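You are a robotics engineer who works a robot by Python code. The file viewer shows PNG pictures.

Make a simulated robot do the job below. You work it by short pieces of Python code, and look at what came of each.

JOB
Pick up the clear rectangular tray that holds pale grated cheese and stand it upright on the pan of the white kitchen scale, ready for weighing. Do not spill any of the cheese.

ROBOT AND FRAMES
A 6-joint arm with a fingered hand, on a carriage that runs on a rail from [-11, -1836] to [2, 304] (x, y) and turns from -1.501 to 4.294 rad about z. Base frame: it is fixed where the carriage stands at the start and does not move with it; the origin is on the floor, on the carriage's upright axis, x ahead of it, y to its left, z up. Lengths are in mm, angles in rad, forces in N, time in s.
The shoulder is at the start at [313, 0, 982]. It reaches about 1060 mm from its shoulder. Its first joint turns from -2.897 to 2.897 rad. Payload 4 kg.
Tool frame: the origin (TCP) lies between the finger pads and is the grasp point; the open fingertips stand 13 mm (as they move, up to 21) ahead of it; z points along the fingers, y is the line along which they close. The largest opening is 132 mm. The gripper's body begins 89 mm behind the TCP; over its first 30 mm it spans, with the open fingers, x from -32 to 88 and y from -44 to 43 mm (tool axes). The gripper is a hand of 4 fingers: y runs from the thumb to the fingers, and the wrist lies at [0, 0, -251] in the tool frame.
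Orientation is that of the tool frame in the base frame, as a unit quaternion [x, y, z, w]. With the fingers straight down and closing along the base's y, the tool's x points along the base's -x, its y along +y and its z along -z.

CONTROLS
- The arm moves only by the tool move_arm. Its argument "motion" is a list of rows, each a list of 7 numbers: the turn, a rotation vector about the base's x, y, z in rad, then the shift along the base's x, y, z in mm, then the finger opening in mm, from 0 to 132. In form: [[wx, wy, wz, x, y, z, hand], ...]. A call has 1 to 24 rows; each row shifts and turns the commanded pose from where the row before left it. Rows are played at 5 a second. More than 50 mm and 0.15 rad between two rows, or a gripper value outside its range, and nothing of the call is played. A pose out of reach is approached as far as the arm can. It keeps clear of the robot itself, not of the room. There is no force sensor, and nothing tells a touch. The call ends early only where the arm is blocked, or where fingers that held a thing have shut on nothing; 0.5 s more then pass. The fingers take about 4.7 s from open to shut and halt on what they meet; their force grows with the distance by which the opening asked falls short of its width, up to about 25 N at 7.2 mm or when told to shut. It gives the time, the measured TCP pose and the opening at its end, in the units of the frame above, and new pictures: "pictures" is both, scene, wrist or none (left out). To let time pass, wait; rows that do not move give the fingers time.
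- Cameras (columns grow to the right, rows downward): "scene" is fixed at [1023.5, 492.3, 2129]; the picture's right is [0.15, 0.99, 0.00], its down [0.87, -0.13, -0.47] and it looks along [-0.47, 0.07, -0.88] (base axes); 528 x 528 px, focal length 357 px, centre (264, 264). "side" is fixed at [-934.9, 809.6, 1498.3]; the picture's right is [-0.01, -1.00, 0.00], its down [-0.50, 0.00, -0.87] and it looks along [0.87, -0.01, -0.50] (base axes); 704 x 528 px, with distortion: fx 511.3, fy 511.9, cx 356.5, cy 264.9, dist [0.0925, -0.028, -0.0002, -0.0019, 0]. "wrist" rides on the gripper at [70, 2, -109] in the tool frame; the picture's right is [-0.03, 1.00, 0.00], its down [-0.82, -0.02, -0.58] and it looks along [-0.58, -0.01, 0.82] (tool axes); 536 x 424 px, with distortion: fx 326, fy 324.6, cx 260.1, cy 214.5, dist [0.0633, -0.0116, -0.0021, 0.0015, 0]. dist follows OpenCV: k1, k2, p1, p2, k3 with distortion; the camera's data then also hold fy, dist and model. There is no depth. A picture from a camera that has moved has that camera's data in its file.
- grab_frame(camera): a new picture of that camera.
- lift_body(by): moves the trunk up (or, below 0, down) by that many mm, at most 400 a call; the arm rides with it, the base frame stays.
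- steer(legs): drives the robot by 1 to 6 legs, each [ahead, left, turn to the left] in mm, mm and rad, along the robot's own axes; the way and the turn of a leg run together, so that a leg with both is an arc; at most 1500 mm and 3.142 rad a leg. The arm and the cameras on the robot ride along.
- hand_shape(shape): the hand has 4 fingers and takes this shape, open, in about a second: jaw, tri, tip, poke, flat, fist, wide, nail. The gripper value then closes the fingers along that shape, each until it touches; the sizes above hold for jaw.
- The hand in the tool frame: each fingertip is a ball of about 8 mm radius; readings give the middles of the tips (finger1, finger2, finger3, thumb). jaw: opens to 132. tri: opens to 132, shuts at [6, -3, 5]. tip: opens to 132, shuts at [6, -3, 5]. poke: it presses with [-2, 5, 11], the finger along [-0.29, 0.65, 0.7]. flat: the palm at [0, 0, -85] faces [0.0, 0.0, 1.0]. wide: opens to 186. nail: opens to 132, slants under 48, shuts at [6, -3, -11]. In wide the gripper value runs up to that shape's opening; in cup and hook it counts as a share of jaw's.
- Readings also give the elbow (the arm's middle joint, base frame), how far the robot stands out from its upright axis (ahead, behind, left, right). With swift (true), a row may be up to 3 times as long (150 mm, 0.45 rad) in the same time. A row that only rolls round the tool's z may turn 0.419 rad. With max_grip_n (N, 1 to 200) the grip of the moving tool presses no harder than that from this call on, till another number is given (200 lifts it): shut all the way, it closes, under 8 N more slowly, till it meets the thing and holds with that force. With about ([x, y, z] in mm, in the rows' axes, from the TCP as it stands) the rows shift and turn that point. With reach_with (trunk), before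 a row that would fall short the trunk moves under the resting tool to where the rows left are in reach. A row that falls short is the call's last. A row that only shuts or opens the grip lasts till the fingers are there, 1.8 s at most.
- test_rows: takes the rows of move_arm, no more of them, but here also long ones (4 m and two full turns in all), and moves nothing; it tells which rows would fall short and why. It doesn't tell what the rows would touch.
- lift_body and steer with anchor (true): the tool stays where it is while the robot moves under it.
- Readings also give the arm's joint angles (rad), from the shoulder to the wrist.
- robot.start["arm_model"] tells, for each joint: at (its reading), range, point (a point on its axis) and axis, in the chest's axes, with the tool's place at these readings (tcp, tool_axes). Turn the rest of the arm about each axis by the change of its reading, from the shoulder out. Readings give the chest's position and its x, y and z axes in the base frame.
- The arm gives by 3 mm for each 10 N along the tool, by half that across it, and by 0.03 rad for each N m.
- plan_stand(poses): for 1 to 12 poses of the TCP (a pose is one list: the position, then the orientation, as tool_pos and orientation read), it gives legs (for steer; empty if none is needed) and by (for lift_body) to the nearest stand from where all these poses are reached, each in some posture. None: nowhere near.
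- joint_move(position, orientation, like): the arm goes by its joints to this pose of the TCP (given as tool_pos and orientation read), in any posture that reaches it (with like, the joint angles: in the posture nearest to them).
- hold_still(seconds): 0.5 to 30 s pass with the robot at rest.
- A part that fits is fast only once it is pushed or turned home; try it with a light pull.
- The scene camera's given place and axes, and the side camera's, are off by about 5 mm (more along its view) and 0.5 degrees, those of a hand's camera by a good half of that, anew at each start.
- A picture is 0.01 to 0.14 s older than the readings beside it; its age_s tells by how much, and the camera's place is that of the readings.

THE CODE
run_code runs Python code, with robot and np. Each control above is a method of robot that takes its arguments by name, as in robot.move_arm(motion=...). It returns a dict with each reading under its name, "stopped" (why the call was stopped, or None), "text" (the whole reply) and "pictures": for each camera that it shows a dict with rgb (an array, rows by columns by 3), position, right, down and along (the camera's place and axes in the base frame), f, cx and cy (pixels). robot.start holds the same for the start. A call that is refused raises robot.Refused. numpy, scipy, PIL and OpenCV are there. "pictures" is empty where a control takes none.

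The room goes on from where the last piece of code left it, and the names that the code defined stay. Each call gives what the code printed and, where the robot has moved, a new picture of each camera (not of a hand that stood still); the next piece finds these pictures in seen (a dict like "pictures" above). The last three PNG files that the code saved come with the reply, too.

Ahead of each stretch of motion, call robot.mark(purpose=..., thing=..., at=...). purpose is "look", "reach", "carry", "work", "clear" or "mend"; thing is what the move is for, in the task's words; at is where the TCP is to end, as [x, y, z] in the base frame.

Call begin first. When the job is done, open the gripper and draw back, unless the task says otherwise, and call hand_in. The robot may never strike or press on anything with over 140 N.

Request:
begin()

```text
The code runs in /workdir/runs/start0.
t: 0.0
tool_pos: [304.6, 408.2, 1203.8]
orientation: [0.0, 1.0, 0.0, 0.0]
grip_width: 131.8
shape: jaw
fingertips: [[18.3, 74.9, 4.3], [-18.0, 73.6, 4.7], [-17.5, -74.4, 5.1], [17.9, -73.5, 5.0]]
joint angles: [-1.592, -0.016, 0.0, 1.566, -0.002, 1.593, 0.021]
elbow: [310.4, 31.6, 1405.6]
trunk travel left (down, up): [-296.0, 332.0]
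robot x, y, heading: [-3.6, 3.1, -0.0]
stands out: [413.0, 300.0, 535.0, 2066.0]
chest position: [313.8, 0.8, 981.3]
chest axes: [[1.0, 0.0, 0.0], [0.0, 1.0, 0.0], [0.0, 0.0, 1.0]]
at 0 s; pictures: scene, wrist, side
```

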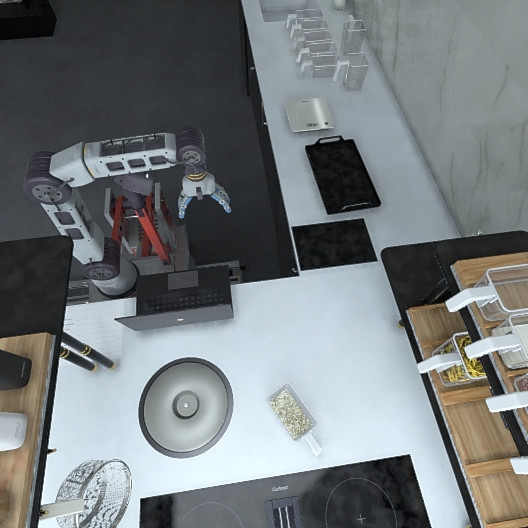

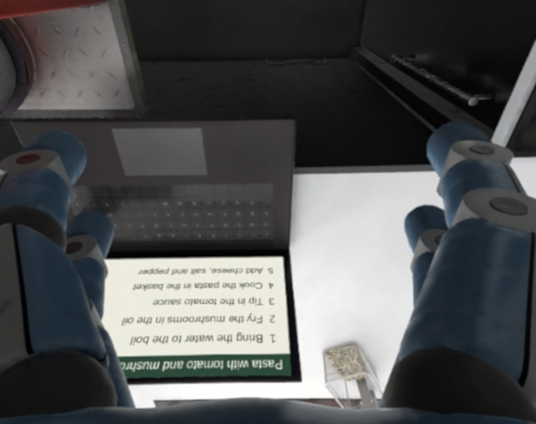

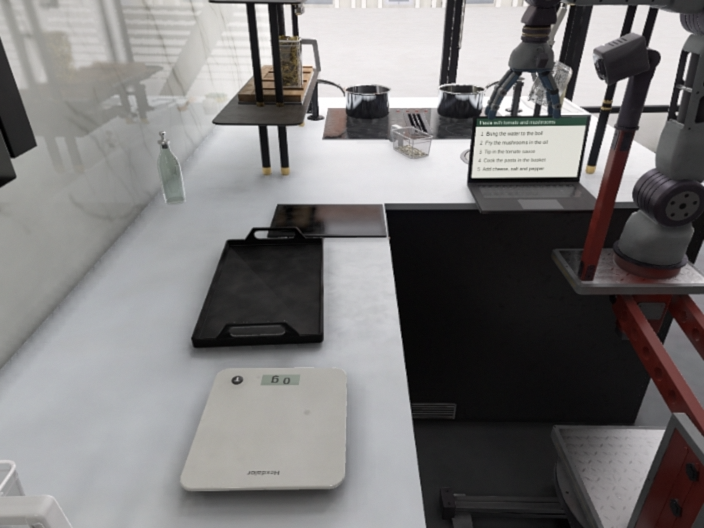

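```python
import numpy as np, cv2
from PIL import Image
print(robot.start.keys())
print(robot.start['arm_model'])
for k,v in robot.start['pictures'].items():
    print(k,{a:b for a,b in v.items() if a!='rgb'})
P=robot.start['pictures']
def crop(p,box,s,name):
    im=Image.fromarray(p['rgb']).crop(box)
    im=im.resize((im.width*s,im.height*s),Image.BICUBIC); im.save(name)
crop(P['scene'],(250,370,340,470),9,'a.png')
crop(P['side'],(375,105,455,175),11,'b.png')
crop(P['wrist'],(300,325,400,420),9,'c.png')
```

```text
dict_keys(['stopped', 'text', 't', 'tool_pos', 'orientation', 'grip_width', 'shape', 'fingertips', 'joint angles', 'elbow', 'trunk travel left (down, up)', 'robot x, y, heading', 'stands out', 'chest position', 'chest axes', 'pictures', 'arm_model'])
{'at': [-1.59191, -0.01641, 0.0, 1.56486, -0.00244, 1.59296, 0.02129], 'range': [[-2.86234, 2.86234], [-1.46608, 2.05949], [0.0, 0.0], [0.03491, 2.56563], [-2.86234, 2.86234], [-2.00713, 2.00713], [-3.00197, 3.00197]], 'point': [[0.0, 0.0, -162.5], [0.0, 0.0, 0.0], [0.0, -2.1, 127.2], [-0.7, 33.1, 424.6], [-3.2, 152.5, 467.3], [-8.7, 408.0, 473.0], [-8.5, 408.0, 403.0]], 'axis': [[0.0, 0.0, -1.0], [-0.9998, -0.0212, 0.0], [0.0, 0.0, 0.0], [-0.9998, -0.0212, 0.0], [-0.0212, 0.9995, 0.0223], [-0.9998, -0.0211, -0.0024], [0.0024, 0.0002, -1.0]], 'slides': [False, False, False, False, False, False, False], 'tcp': [-8.0, 408.1, 221.7], 'tool_axes': [[-1.0, 0.0001, -0.0024], [0.0001, 1.0, 0.0002], [0.0024, 0.0002, -1.0]]}
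scene {'position': array([1023.5,  492.3, 2129. ]), 'right': array([0.1479, 0.989 , 0.    ]), 'down': array([ 0.8712, -0.1303, -0.4734]), 'along': array([-0.4682,  0.07  , -0.8808]), 'f': 356.7, 'cx': 264.0, 'cy': 264.0, 'age_s': 0.079}
wrist {'position': array([ 233.7,  410.6, 1311.2]), 'right': array([2.490e-02, 9.997e-01, 4.000e-04]), 'down': array([ 0.8136, -0.0205,  0.581 ]), 'along': array([ 0.5808, -0.0142, -0.8139]), 'f': 326.0, 'cx': 260.1, 'cy': 214.5, 'fy': 324.6, 'dist': array([ 0.0633, -0.0116, -0.0021,  0.0015,  0.    ]), 'model': 'radial', 'age_s': 0.078}
side {'position': array([-934.9,  809.6, 1498.3]), 'right': array([-0.0087, -1.    ,  0.    ]), 'down': array([-0.5016,  0.0044, -0.8651]), 'along': array([ 0.8651, -0.0076, -0.5016]), 'f': 511.3, 'cx': 356.5, 'cy': 264.9, 'fy': 511.9, 'dist': array([ 0.0925, -0.028 , -0.0002, -0.0019,  0.    ]), 'model': 'radial', 'age_s': 0.068}
at 0 s; pictures: a.png, b.png, c.png
```

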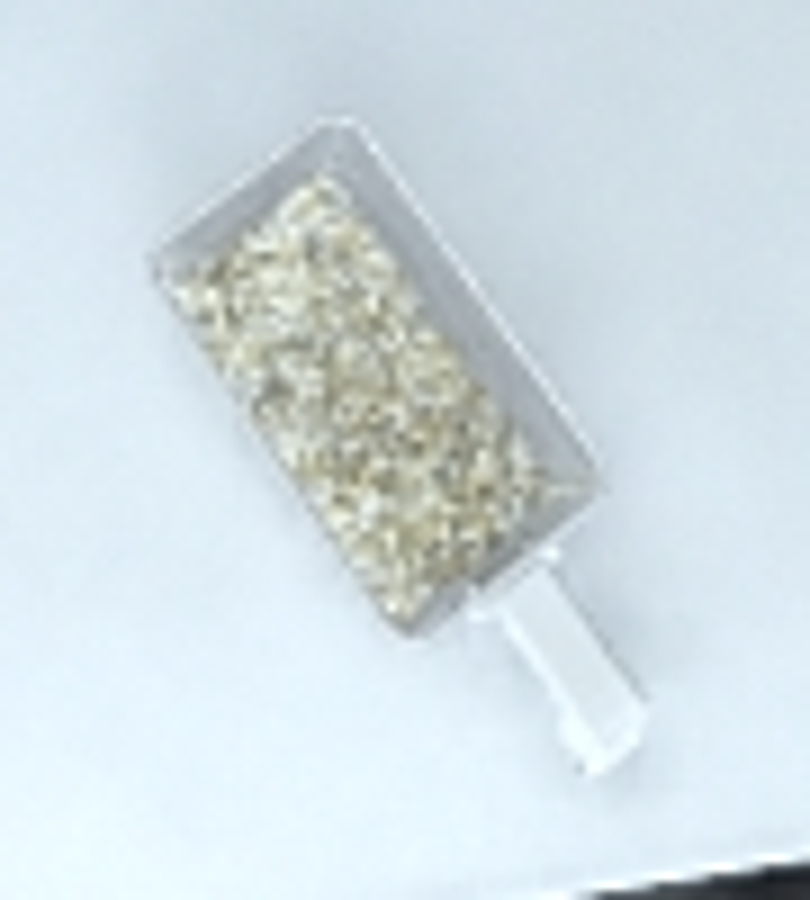

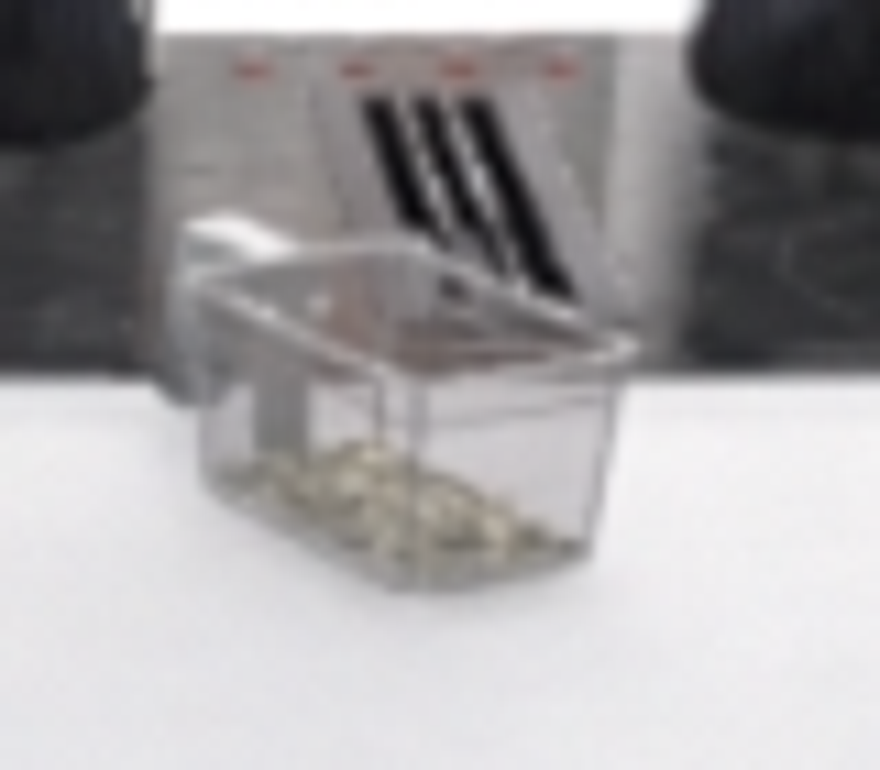

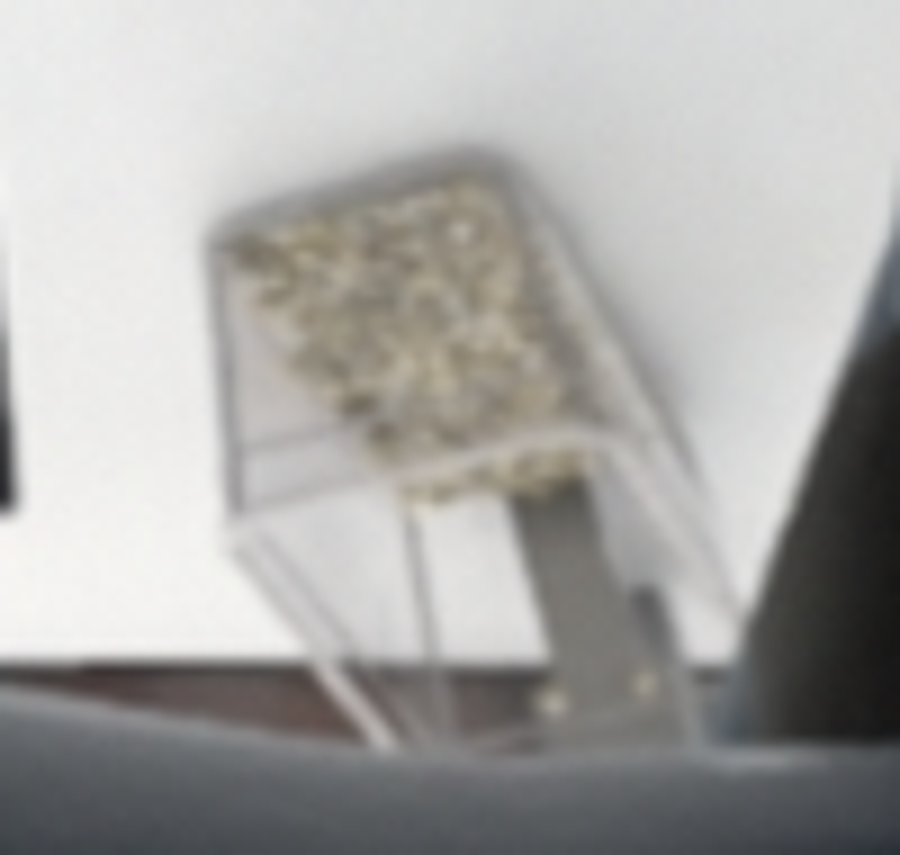

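```python
crop(P['scene'],(400,250,528,450),6,'a.png')
crop(P['scene'],(0,0,528,528),2,'b.png')
crop(P['side'],(0,0,704,528),2,'c.png')
```

```text
at 0 s; pictures: a.png, b.png, c.png
```

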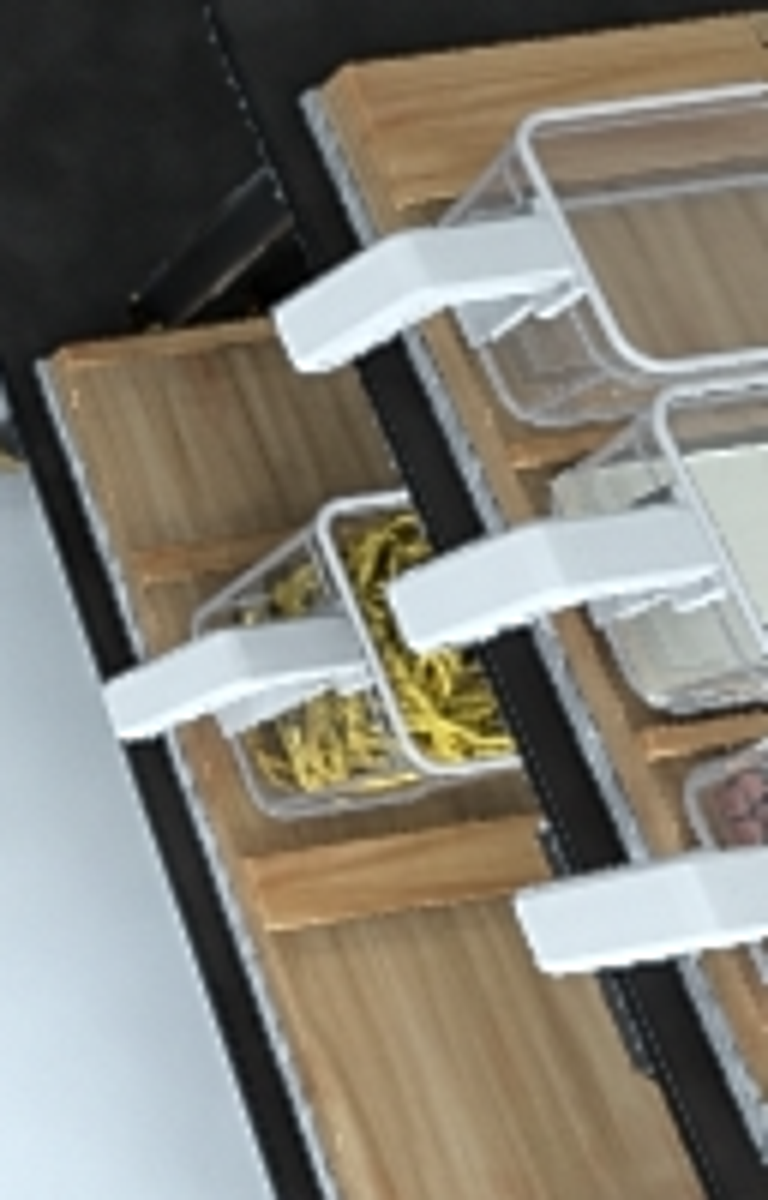

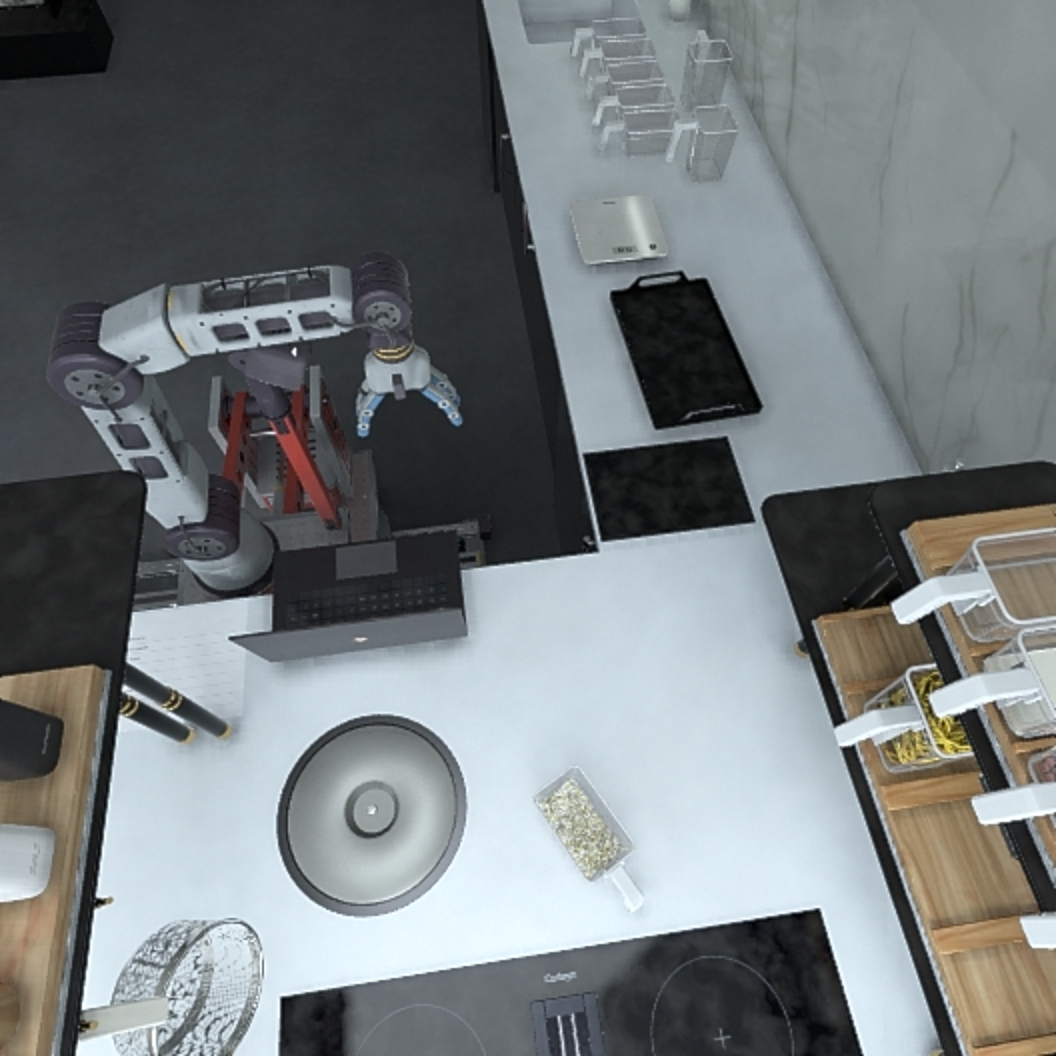

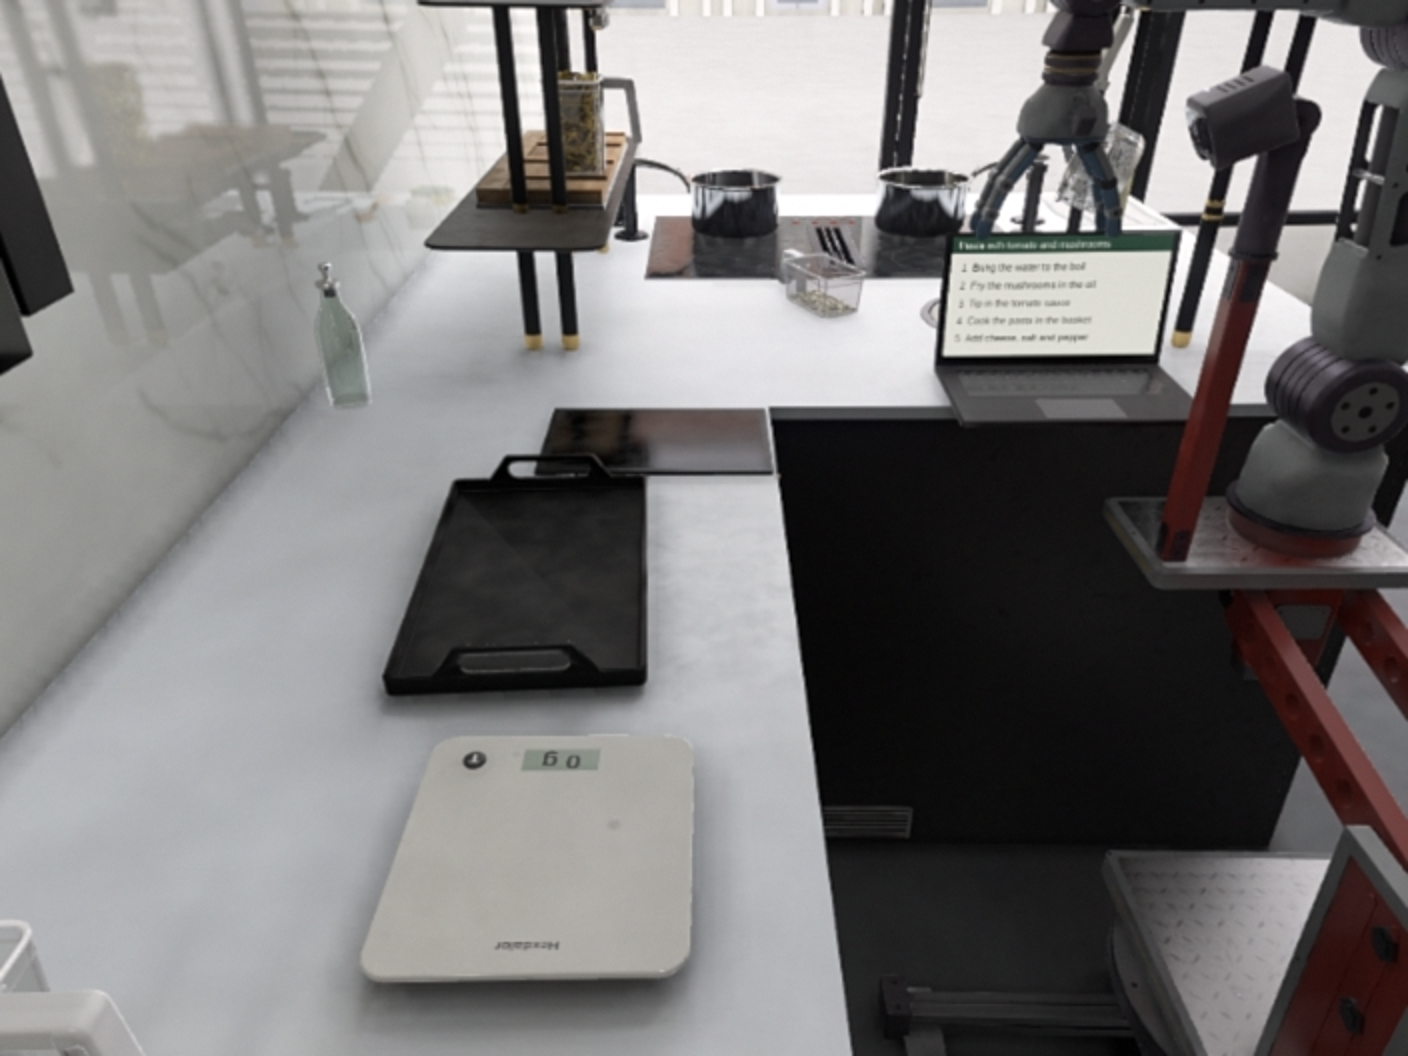

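```python
def KD(p):
    K=np.array([[p['f'],0,p['cx']],[0,p.get('fy',p['f']),p['cy']],[0,0,1.]])
    return K,np.array(p.get('dist',np.zeros(5)),float)
def ray(p,uv):
    K,D=KD(p)
    n=cv2.undistortPoints(np.array([[uv]],float),K,D)[0,0]
    d=p['right']*n[0]+p['down']*n[1]+p['along']
    return np.array(p['position'],float),d/np.linalg.norm(d)
def proj(p,X):
    K,D=KD(p); X=np.atleast_2d(np.array(X,float))
    R=np.array([p['right'],p['down'],p['along']])
    c=(X-p['position'])@R.T
    return cv2.projectPoints(c,np.zeros(3),np.zeros(3),K,D)[0][:,0]
def onz(p,uv,z):
    o,d=ray(p,uv); return o+d*(z-o[2])/d[2]
def tri(obs):
    A=np.zeros((3,3));b=np.zeros(3);rs=[ray(p,uv) for p,uv in obs]
    for o,d in rs:
        M=np.eye(3)-np.outer(d,d);A+=M;b+=M@o
    X=np.linalg.solve(A,b)
    return X.round(1),[round(float(np.linalg.norm(np.cross(X-o,d))),1) for o,d in rs]
S,D_,W=P['scene'],P['side'],P['wrist']
a=lambda x,y:(250+x/9,370+y/9)
b=lambda x,y:(375+x/11,105+y/11)
c=lambda x,y:(300+x/9,325+y/9)
print('rim near-left(+y)',tri([(S,a(340,112)),(D_,b(395,372)),(W,c(590,428))]))
print('rim near-right(-y)',tri([(S,a(148,265)),(D_,b(640,345)),(W,c(226,535))]))
print('rim far-left',tri([(S,a(610,485)),(D_,b(195,280))]))
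print('rim far-right',tri([(S,a(405,643)),(D_,b(410,243))]))
print('bottom near -y',tri([(D_,b(590,560)),(W,c(210,232))]))
print('bottom near +y',tri([(D_,b(405,595)),(W,c(490,145))]))
print('inner corner',tri([(S,(299,275)),(D_,(384.5,203.5))]))
print('mat',tri([(S,(292,227)),(D_,(387,236))]),tri([(S,(363,218.5)),(D_,(268,236))]),tri([(S,(377,261)),(D_,(277,204))]))
crop(S,(275,88,345,142),12,'a.png')
crop(D_,(165,350,365,510),5,'b.png')
```

```text
rim near-left(+y) (array([838.4, 597. , 978.3]), [3.1, 6.8, 5.1])
rim near-right(-y) (array([876.3, 521. , 978.3]), [1.3, 3.5, 3.8])
rim far-left (array([964.7, 660.3, 972.2]), [2.0, 2.0])
rim far-right (array([1000.5,  584.4,  974.3]), [2.1, 2.1])
bottom near -y (array([894.6, 530.1, 899.6]), [2.2, 2.2])
bottom near +y (array([864.3, 594. , 897.5]), [1.2, 1.2])
inner corner (array([440.6, 715.5, 906.2]), [0.6, 0.6])
mat (array([222.8, 725.1, 911.7]), [3.0, 3.0]) (array([ 225.5, 1025.3,  911.9]), [2.5, 2.5]) (array([ 428.1, 1025.9,  910.9]), [0.4, 0.4])
at 0 s; pictures: a.png, b.png
```

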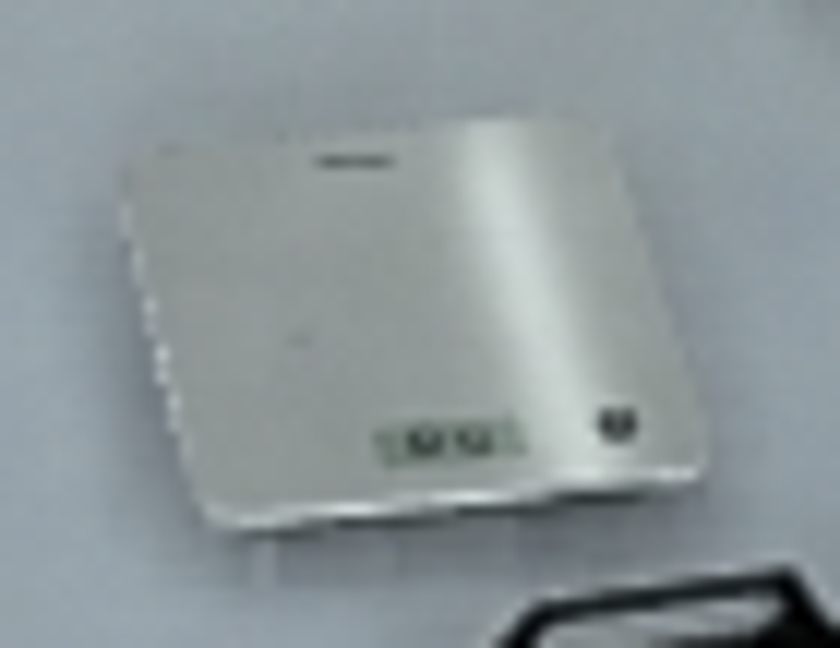

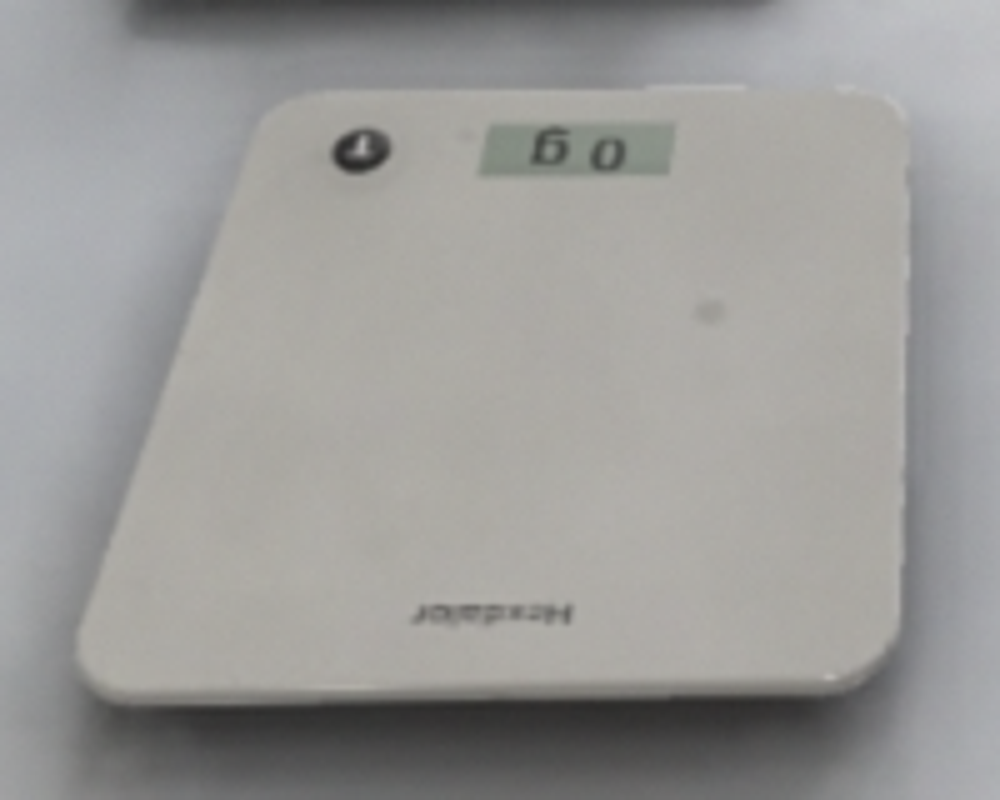

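```python
a2=lambda x,y:(275+x/12-.5,88+y/12-.5)
b2=lambda x,y:(165+x/5-.5,350+y/5-.5)
for off in (0,.5):
    f=lambda uv:(uv[0]+off,uv[1]+off)
    print('button',tri([(S,f(a2(617,425))),(D_,f(b2(361,150)))]))
    print('display',tri([(S,f(a2(450,441))),(D_,f(b2(577,149)))]))
    print('logo',tri([(S,f(a2(355,161))),(D_,f(b2(493,613)))]))
    print('spot',tri([(S,f(a2(299,340))),(D_,f(b2(709,311)))]))
for uv in [(275,90),(912,88),(900,685),(55,695)]:
    print(onz(D_,b2(*uv),928).round(1))
print('laptop top', tri([(S,(233.5,317.5)),(D_,(474,116))]), tri([(S,(114.5,319)),(D_,(591,115))]))
print('shelf corner', tri([(S,(381,249)),(D_,(305,125))]))
print('shelf leg', tri([(S,(401,324)),(D_,(285,173))]))
print('leg right', tri([(S,(113,366)),(D_,(590,172))]))
print('handle', tri([(S,a(605,725)),(D_,b(215,220))]))
print('black tray', tri([(S,(305,146)),(D_,(323,335))]),tri([(S,(381,203.5)),(D_,(227,240))]))
print('black tray handle', tri([(S,(319.5,138)),(D_,(290,323))]))
```

```text
button (array([-325.3,  992.9,  939.9]), [1.9, 1.9])
display (array([-326.5,  925.4,  939.9]), [1.4, 1.4])
logo (array([-495.9,  923.2,  941.4]), [0.6, 0.6])
spot (array([-394.1,  878.2,  939.5]), [0.7, 0.7])
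button (array([-323.6,  994. ,  937.7]), [3.2, 3.2])
display (array([-324.8,  926.3,  937.8]), [2.8, 2.8])
logo (array([-494.5,  924.3,  939.1]), [0.8, 0.8])
spot (array([-392.6,  879.1,  937.3]), [2.1, 2.1])
[-284.3 1028.3  928. ]
[-286.9  819.7  928. ]
[-508.   820.8  928. ]
[-505.7 1031.6  928. ]
laptop top (array([ 643.6,  447.5, 1101.8]), [8.1, 8.1]) (array([ 602.3,  106.1, 1111. ]), [2.9, 2.9])
shelf corner (array([ 491.9,  948.5, 1122.3]), [10.3, 10.3])
shelf leg (array([ 687.5, 1033.2,  910. ]), [2.1, 2.1])
leg right (array([685.1,  29.2, 906.5]), [1.2, 1.2])
handle (array([1033.3,  646. ,  973.3]), [0.7, 0.7])
black tray (array([-201.6,  865.6,  928.8]), [2.4, 2.4]) (array([ 173. , 1114.5,  928. ]), [2.4, 2.4])
black tray handle (array([-206.8,  926.4,  961.5]), [7.0, 7.0])
at 0 s; pictures: none, as the robot has not moved
```

```python
from scipy.spatial.transform import Rotation as R
def Q(yaw): return (R.from_euler('z',yaw)*R.from_quat([0,1,0,0])).as_quat().tolist()
g=[925,593,950]+Q(np.radians(27)); g2=[925,593,1080]+Q(np.radians(27))
pl=[-425,925,985]+Q(np.radians(90)); pl2=[-425,925,1100]+Q(np.radians(90))
for ps in ([g,g2],[pl,pl2],[g,g2,pl,pl2]):
    r=robot.plan_stand(poses=ps); print(r['text'])
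print('platform front-left',tri([(D_,(553,250)),(W,(146,117))]))
for z in (700,730,760):
    print(z,onz(D_,(553,250),z).round(),onz(D_,(578,286),z).round())
crop(S,(60,140,260,310),5,'a.png')
crop(D_,(500,0,704,330),4,'b.png')
crop(W,(0,0,536,424),2,'c.png')
```

```text
legs: [[1.8, 307.5, 0.0], [0.0, 0.0, 0.262]]
by: 0.0
legs: [[1.8, 307.5, 0.0], [0.0, 0.0, 1.571]]
by: 0.0
legs: None
by: None
platform front-left (array([417.8, 212.1, 762.2]), [1.4, 1.4])
700 [532. 160. 700.] [316. 163. 700.]
730 [477. 184. 730.] [269. 187. 730.]
760 [422. 209. 760.] [222. 212. 760.]
at 0 s; pictures: scene, wrist, side, a.png, b.png, c.png
```

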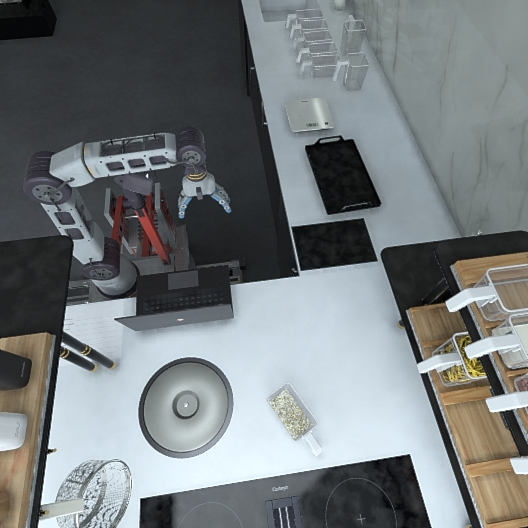

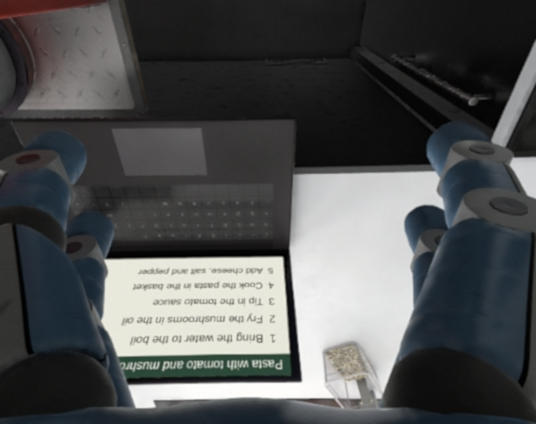

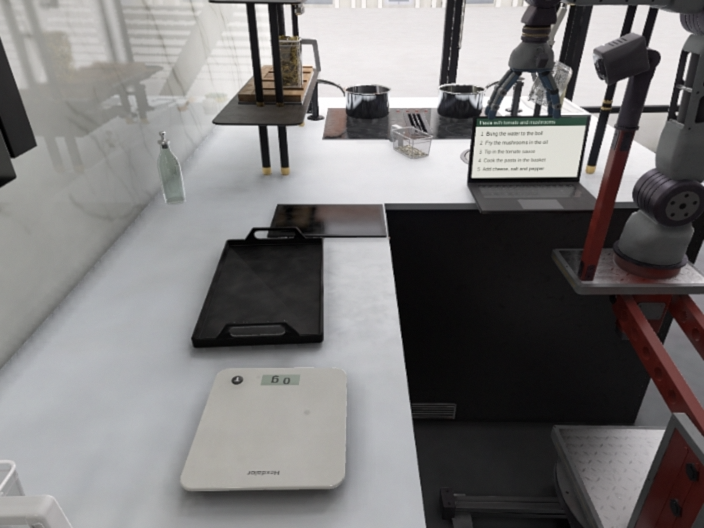

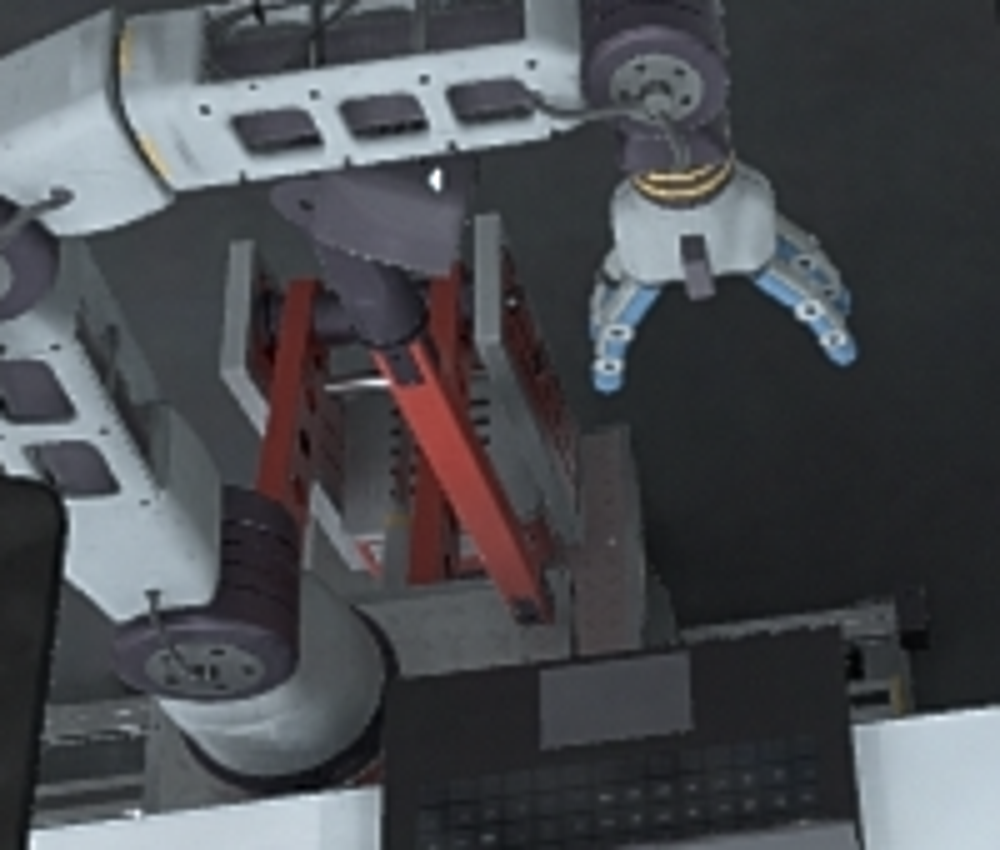

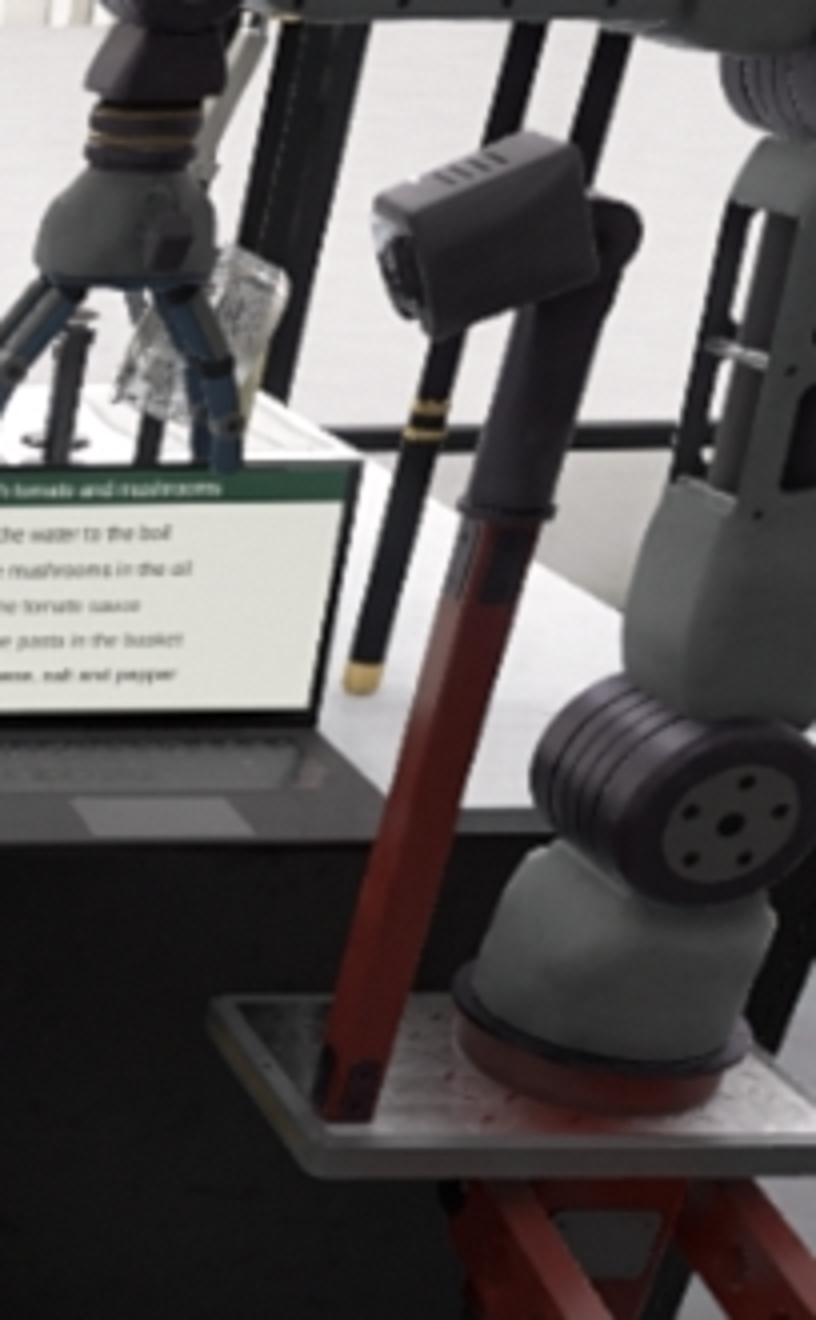

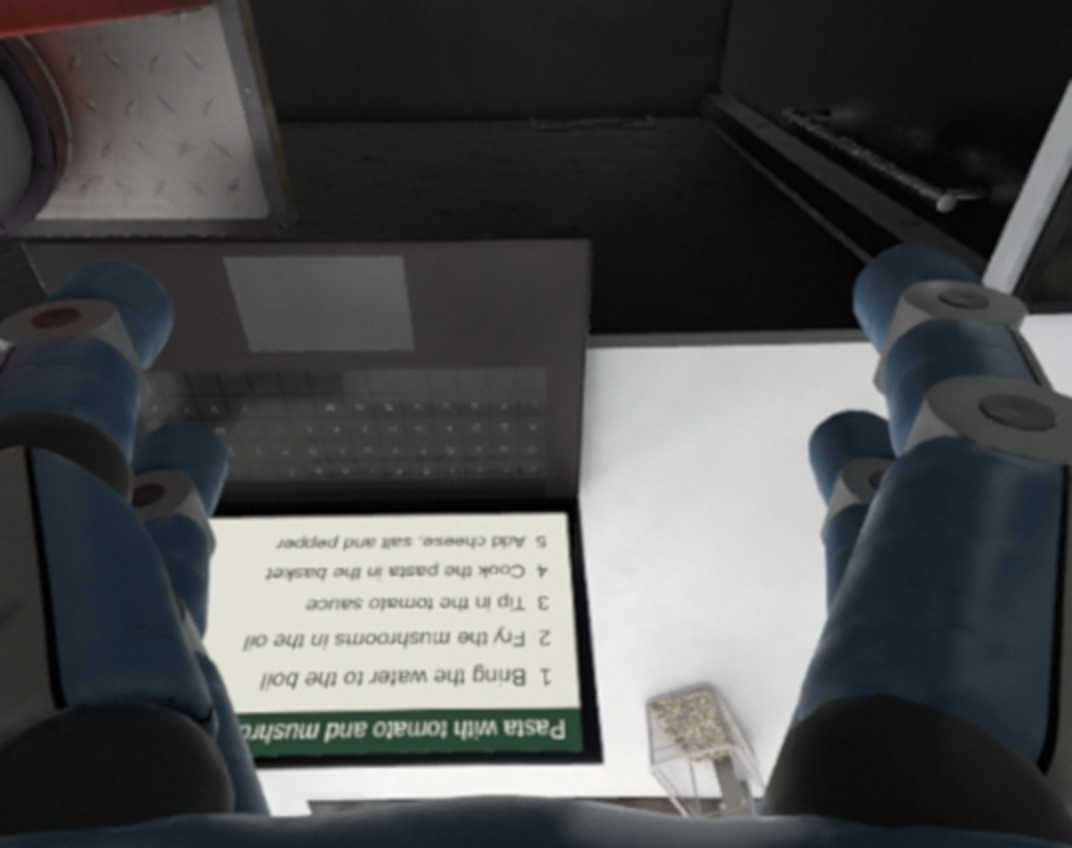

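```python
print('laptop front +y',tri([(S,(228,265.5)),(D_,(481,211)),(W,(295,119))]))
print('laptop front -y',tri([(S,(137.5,276)),(W,(11,122))]))
for z in (905,915):
    print(z,onz(W,(295,119),z).round(),onz(W,(11,122),z).round(),onz(S,(137.5,276),z).round(),onz(S,(228,265.5),z).round(),onz(D_,(481,211),z).round())
print('counter edge', onz(W,(350,172),903).round(), onz(S,(270,279.5),903).round(), onz(D_,(420,203),903).round())
print('platform right edge',onz(D_,(687.5,262.5),760).round(),onz(D_,(703,275),760).round())
print('laptop top',tri([(S,(233.5,317.5)),(D_,(474,116)),(W,(301,381))]),tri([(D_,(474,116)),(W,(301,381))]))
for z in (1450,1550): print('right shelf',z,onz(S,(72,236),z).round(),onz(S,(40,520),z).round())
def overlay(p,box,s,name,curves):
    im=Image.fromarray(p['rgb']).crop(box); im=np.array(im.resize((im.width*s,im.height*s),Image.BICUBIC))
    for X,col in curves:
        uv=(proj(p,X)-np.array(box[:2])+0.5)*s
        cv2.polylines(im,[uv.round().astype(np.int32)],True,col,1,cv2.LINE_AA)
    Image.fromarray(im).save(name)
t=np.linspace(0,2*np.pi,60)
circ=lambda r,z:np.c_[313+r*np.cos(t),r*np.sin(t),np.full_like(t,z)]
cs=[(circ(85,800),(255,0,0)),(circ(75,860),(0,255,0)),(circ(70,910),(255,255,0))]
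overlay(D_,(570,150,704,310),6,'a.png',cs)
overlay(S,(65,225,165,315),10,'b.png',cs)
```

```text
laptop front +y (array([368.6, 451.2, 916.2]), [3.4, 3.5, 4.1])
laptop front -y (array([366.8, 112.7, 927.4]), [2.6, 2.6])
905 [377. 451. 905.] [375.  98. 905.] [353. 103. 905.] [359. 450. 905.] [387. 448. 905.]
915 [373. 450. 915.] [372. 106. 915.] [358. 106. 915.] [364. 451. 915.] [364. 454. 915.]
counter edge [455. 531. 903.] [442. 602. 903.] [451. 612. 903.]
platform right edge [ 344. -135.  760.] [ 276. -138.  760.]
laptop top (array([ 642.1,  448.7, 1100.2]), [7.2, 9.4, 3.0]) (array([ 614.1,  447.3, 1111.1]), [1.7, 1.7])
right shelf 1450 [ 528.  128. 1450.] [1059.  134. 1450.]
right shelf 1550 [ 601.  182. 1550.] [1054.  187. 1550.]
at 0 s; pictures: a.png, b.png
```

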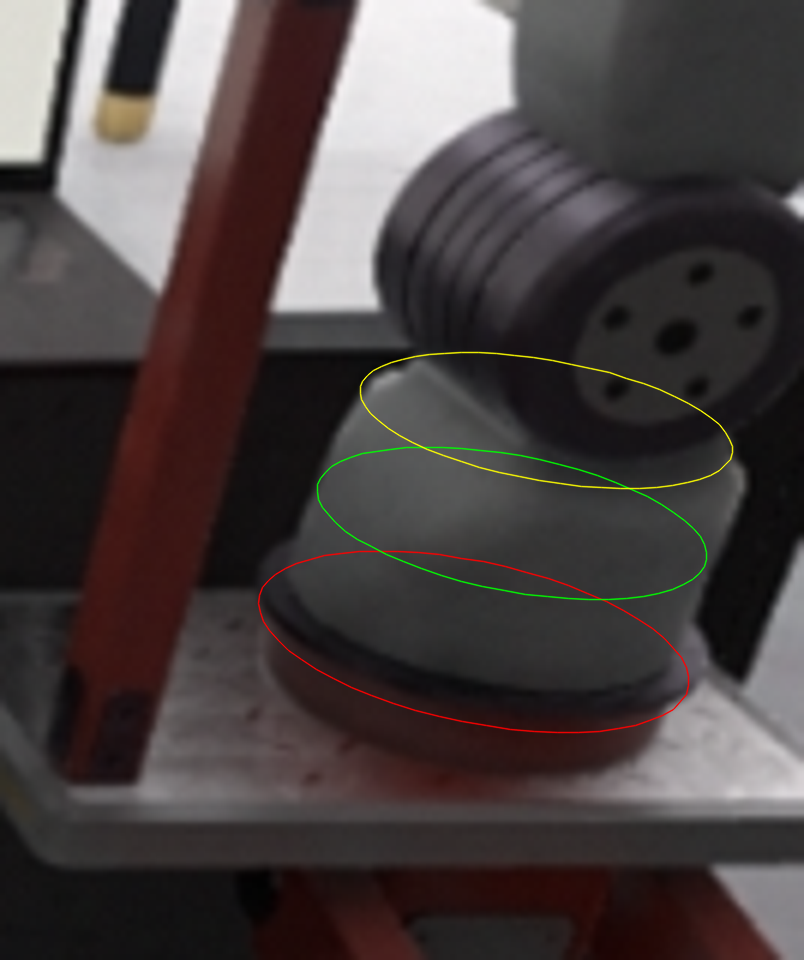

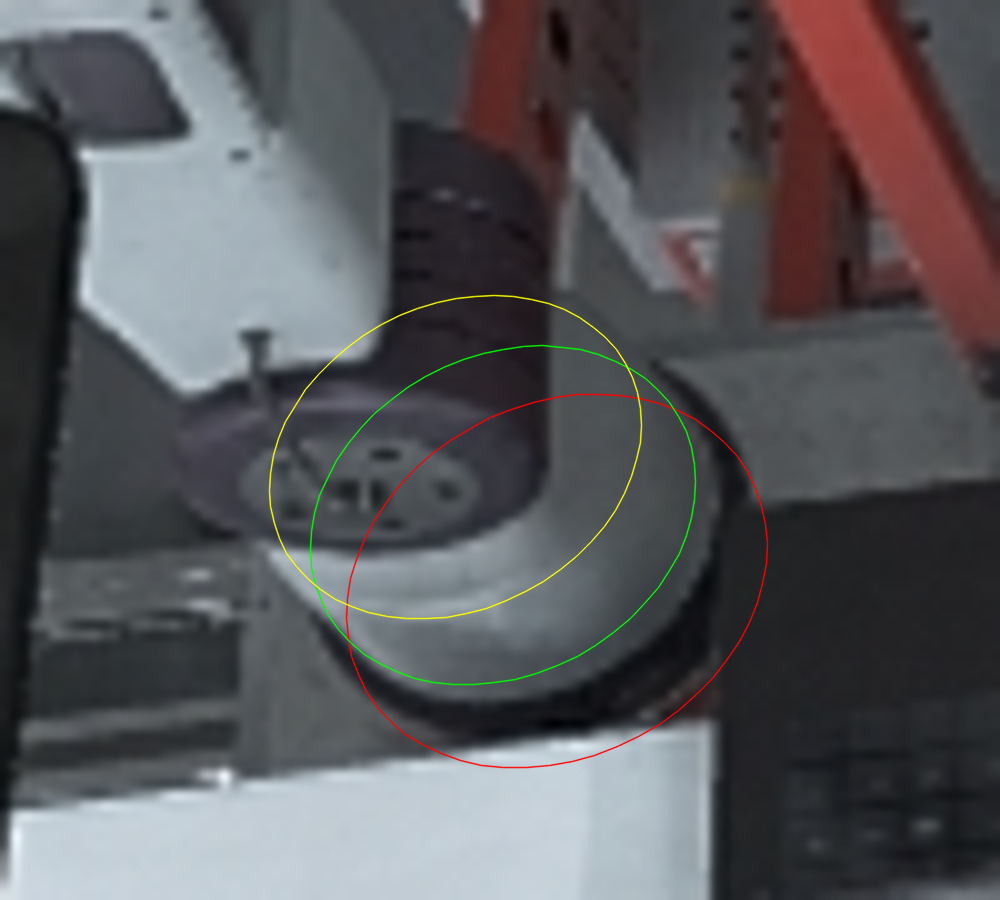

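```python
print('cab handle',tri([(S,(294,271)),(W,(473,101))]))
def clear(back,h,Y):
    out=[]
    for s in np.linspace(0,1,41):
        out.append((-3.6+317*np.cos(h*s),3-back*s+317*np.sin(h*s)))
    for s in np.linspace(0,1,41):
        out.append((-2+317*np.cos(h),3-back+(Y+back-3)*s+317*np.sin(h)))
    o=np.array(out); dx=np.maximum(366-o[:,0],0); dy=np.maximum(np.maximum(102-o[:,1],o[:,1]-452),0)
    return (np.hypot(dx,dy)-78).min().round()
for back in (0,80,110,130,150):
    print(back,[clear(back,h,190) for h in (0.5,0.55,0.6,0.65)])
```

```text
cab handle (array([385.7, 709.6, 831.7]), [2.5, 2.5])
0 [np.float64(-12.0), np.float64(-12.0), np.float64(-12.0), np.float64(-12.0)]
80 [np.float64(7.0), np.float64(5.0), np.float64(3.0), np.float64(1.0)]
110 [np.float64(12.0), np.float64(15.0), np.float64(12.0), np.float64(9.0)]
130 [np.float64(12.0), np.float64(20.0), np.float64(19.0), np.float64(15.0)]
150 [np.float64(12.0), np.float64(20.0), np.float64(26.0), np.float64(22.0)]
at 0 s; pictures: none, as the robot has not moved
```

```python
robot.mark(purpose="reach",thing="clear rectangular tray of grated cheese",at=[925,593,950])
r=robot.steer(legs=[[0,-150,0.6]])
print(r['text'])
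```

```text
t: 2.1
tool_pos: [20.3, 367.7, 1203.4]
orientation: [-0.296, 0.955, 0.0, 0.002]
grip_width: 131.8
shape: jaw
fingertips: [[18.3, 74.9, 4.3], [-18.0, 73.6, 4.7], [-17.5, -74.4, 5.1], [17.9, -73.5, 5.0]]
joint angles: [-1.592, -0.016, 0.0, 1.566, -0.003, 1.593, 0.021]
elbow: [237.7, 61.5, 1406.0]
trunk travel left (down, up): [-296.0, 332.0]
robot x, y, heading: [-0.1, -139.3, 0.598]
stands out: [492.0, 1203.0, 629.0, 1657.0]
chest position: [257.4, 37.0, 982.0]
chest axes: [[0.8254, 0.5645, 0.0], [-0.5645, 0.8254, 0.0], [0.0, 0.0, 1.0]]
at 2 s; pictures: scene, wrist, side
```

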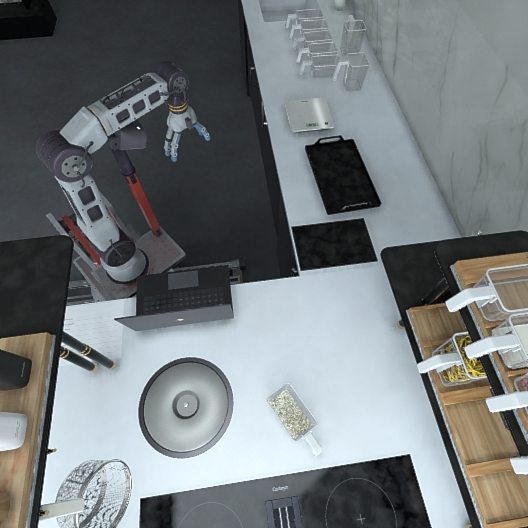

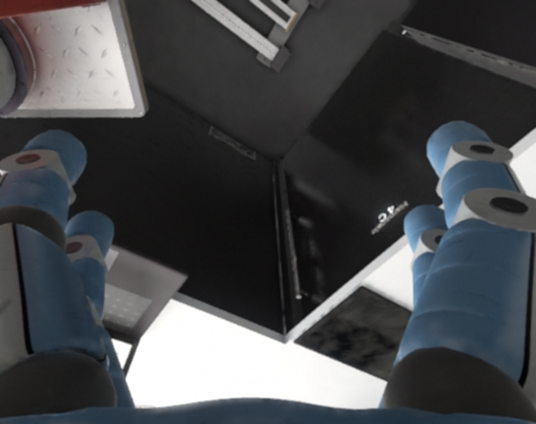

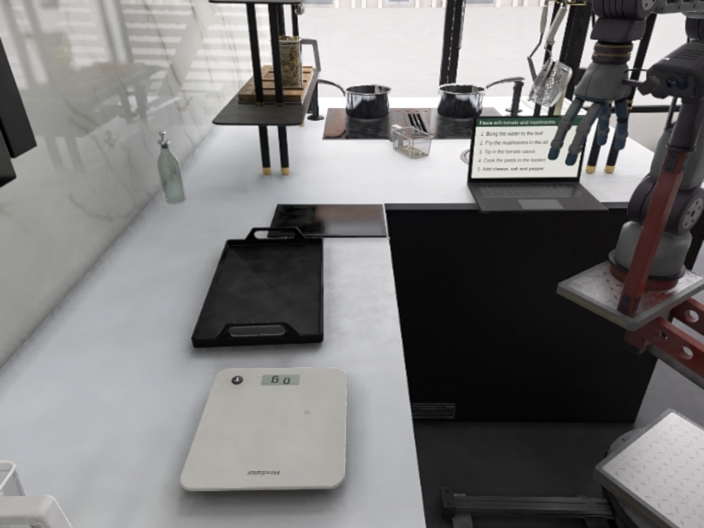

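```python
h=0.598; d=330
r=robot.steer(legs=[[d*np.sin(h+0.006),d*np.cos(h+0.006),0]])
print(r['text'])
from scipy.interpolate import CubicSpline
def bez(pts,n=400):
    from math import comb
    pts=np.array(pts,float);k=len(pts)-1;u=np.linspace(0,1,n)[:,None]
    return sum(comb(k,i)*u**i*(1-u)**(k-i)*pts[i] for i in range(k+1))
def rows(r,ctrl,yaw,n,hand,ramp=(3,3)):
    C=bez([r['tool_pos']]+list(ctrl)); L=np.r_[0,np.cumsum(np.linalg.norm(np.diff(C,axis=0),axis=1))]
    i=np.arange(n); w=np.minimum(1,np.minimum((i+1)/(ramp[0]+1),(n-i)/(ramp[1]+1))); w/=w.sum()
    s=np.r_[0,np.cumsum(w)]
    Pp=np.c_[[np.interp(s*L[-1],L,C[:,k]) for k in range(3)]].T
    rv=(R.from_quat(Q(yaw))*R.from_quat(r['orientation']).inv()).as_rotvec()
    hs=np.full(n,hand) if np.isscalar(hand) else np.interp(s[1:],[0,1],hand)
    M=np.c_[np.outer(w,rv),np.diff(Pp,axis=0),hs]
    print('max step',np.linalg.norm(M[:,3:6],axis=1).max().round(1))
    return M.tolist()
M=rows(r,[[450,760,1204],[850,580,1180],[905,583,1050]],np.radians(27),24,132,ramp=(2,3))
print(robot.test_rows(motion=M)['text'])
```

```text
t: 4.4
tool_pos: [21.8, 699.3, 1203.5]
orientation: [-0.295, 0.955, 0.001, 0.001]
grip_width: 131.8
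shape: jaw
fingertips: [[18.3, 74.9, 4.3], [-18.0, 73.6, 4.7], [-17.5, -74.4, 5.1], [17.9, -73.5, 5.0]]
joint angles: [-1.592, -0.016, 0.0, 1.564, -0.002, 1.593, 0.021]
elbow: [238.8, 393.7, 1406.2]
trunk travel left (down, up): [-296.0, 332.0]
robot x, y, heading: [-1.3, 189.8, 0.596]
stands out: [413.0, 1391.0, 491.0, 1930.0]
chest position: [259.2, 366.3, 982.1]
chest axes: [[0.8256, 0.5643, 0.0], [-0.5643, 0.8256, 0.0], [0.0, 0.0, 1.0]]
max step 43.5
every row is in reach
fingertips at the last pose, as now bent (base frame): [[856.0, 641.0, 1045.0], [888.0, 657.0, 1045.0], [955.0, 525.0, 1045.0], [923.0, 509.0, 1045.0]]
at 4 s; pictures: scene, wrist, side
```

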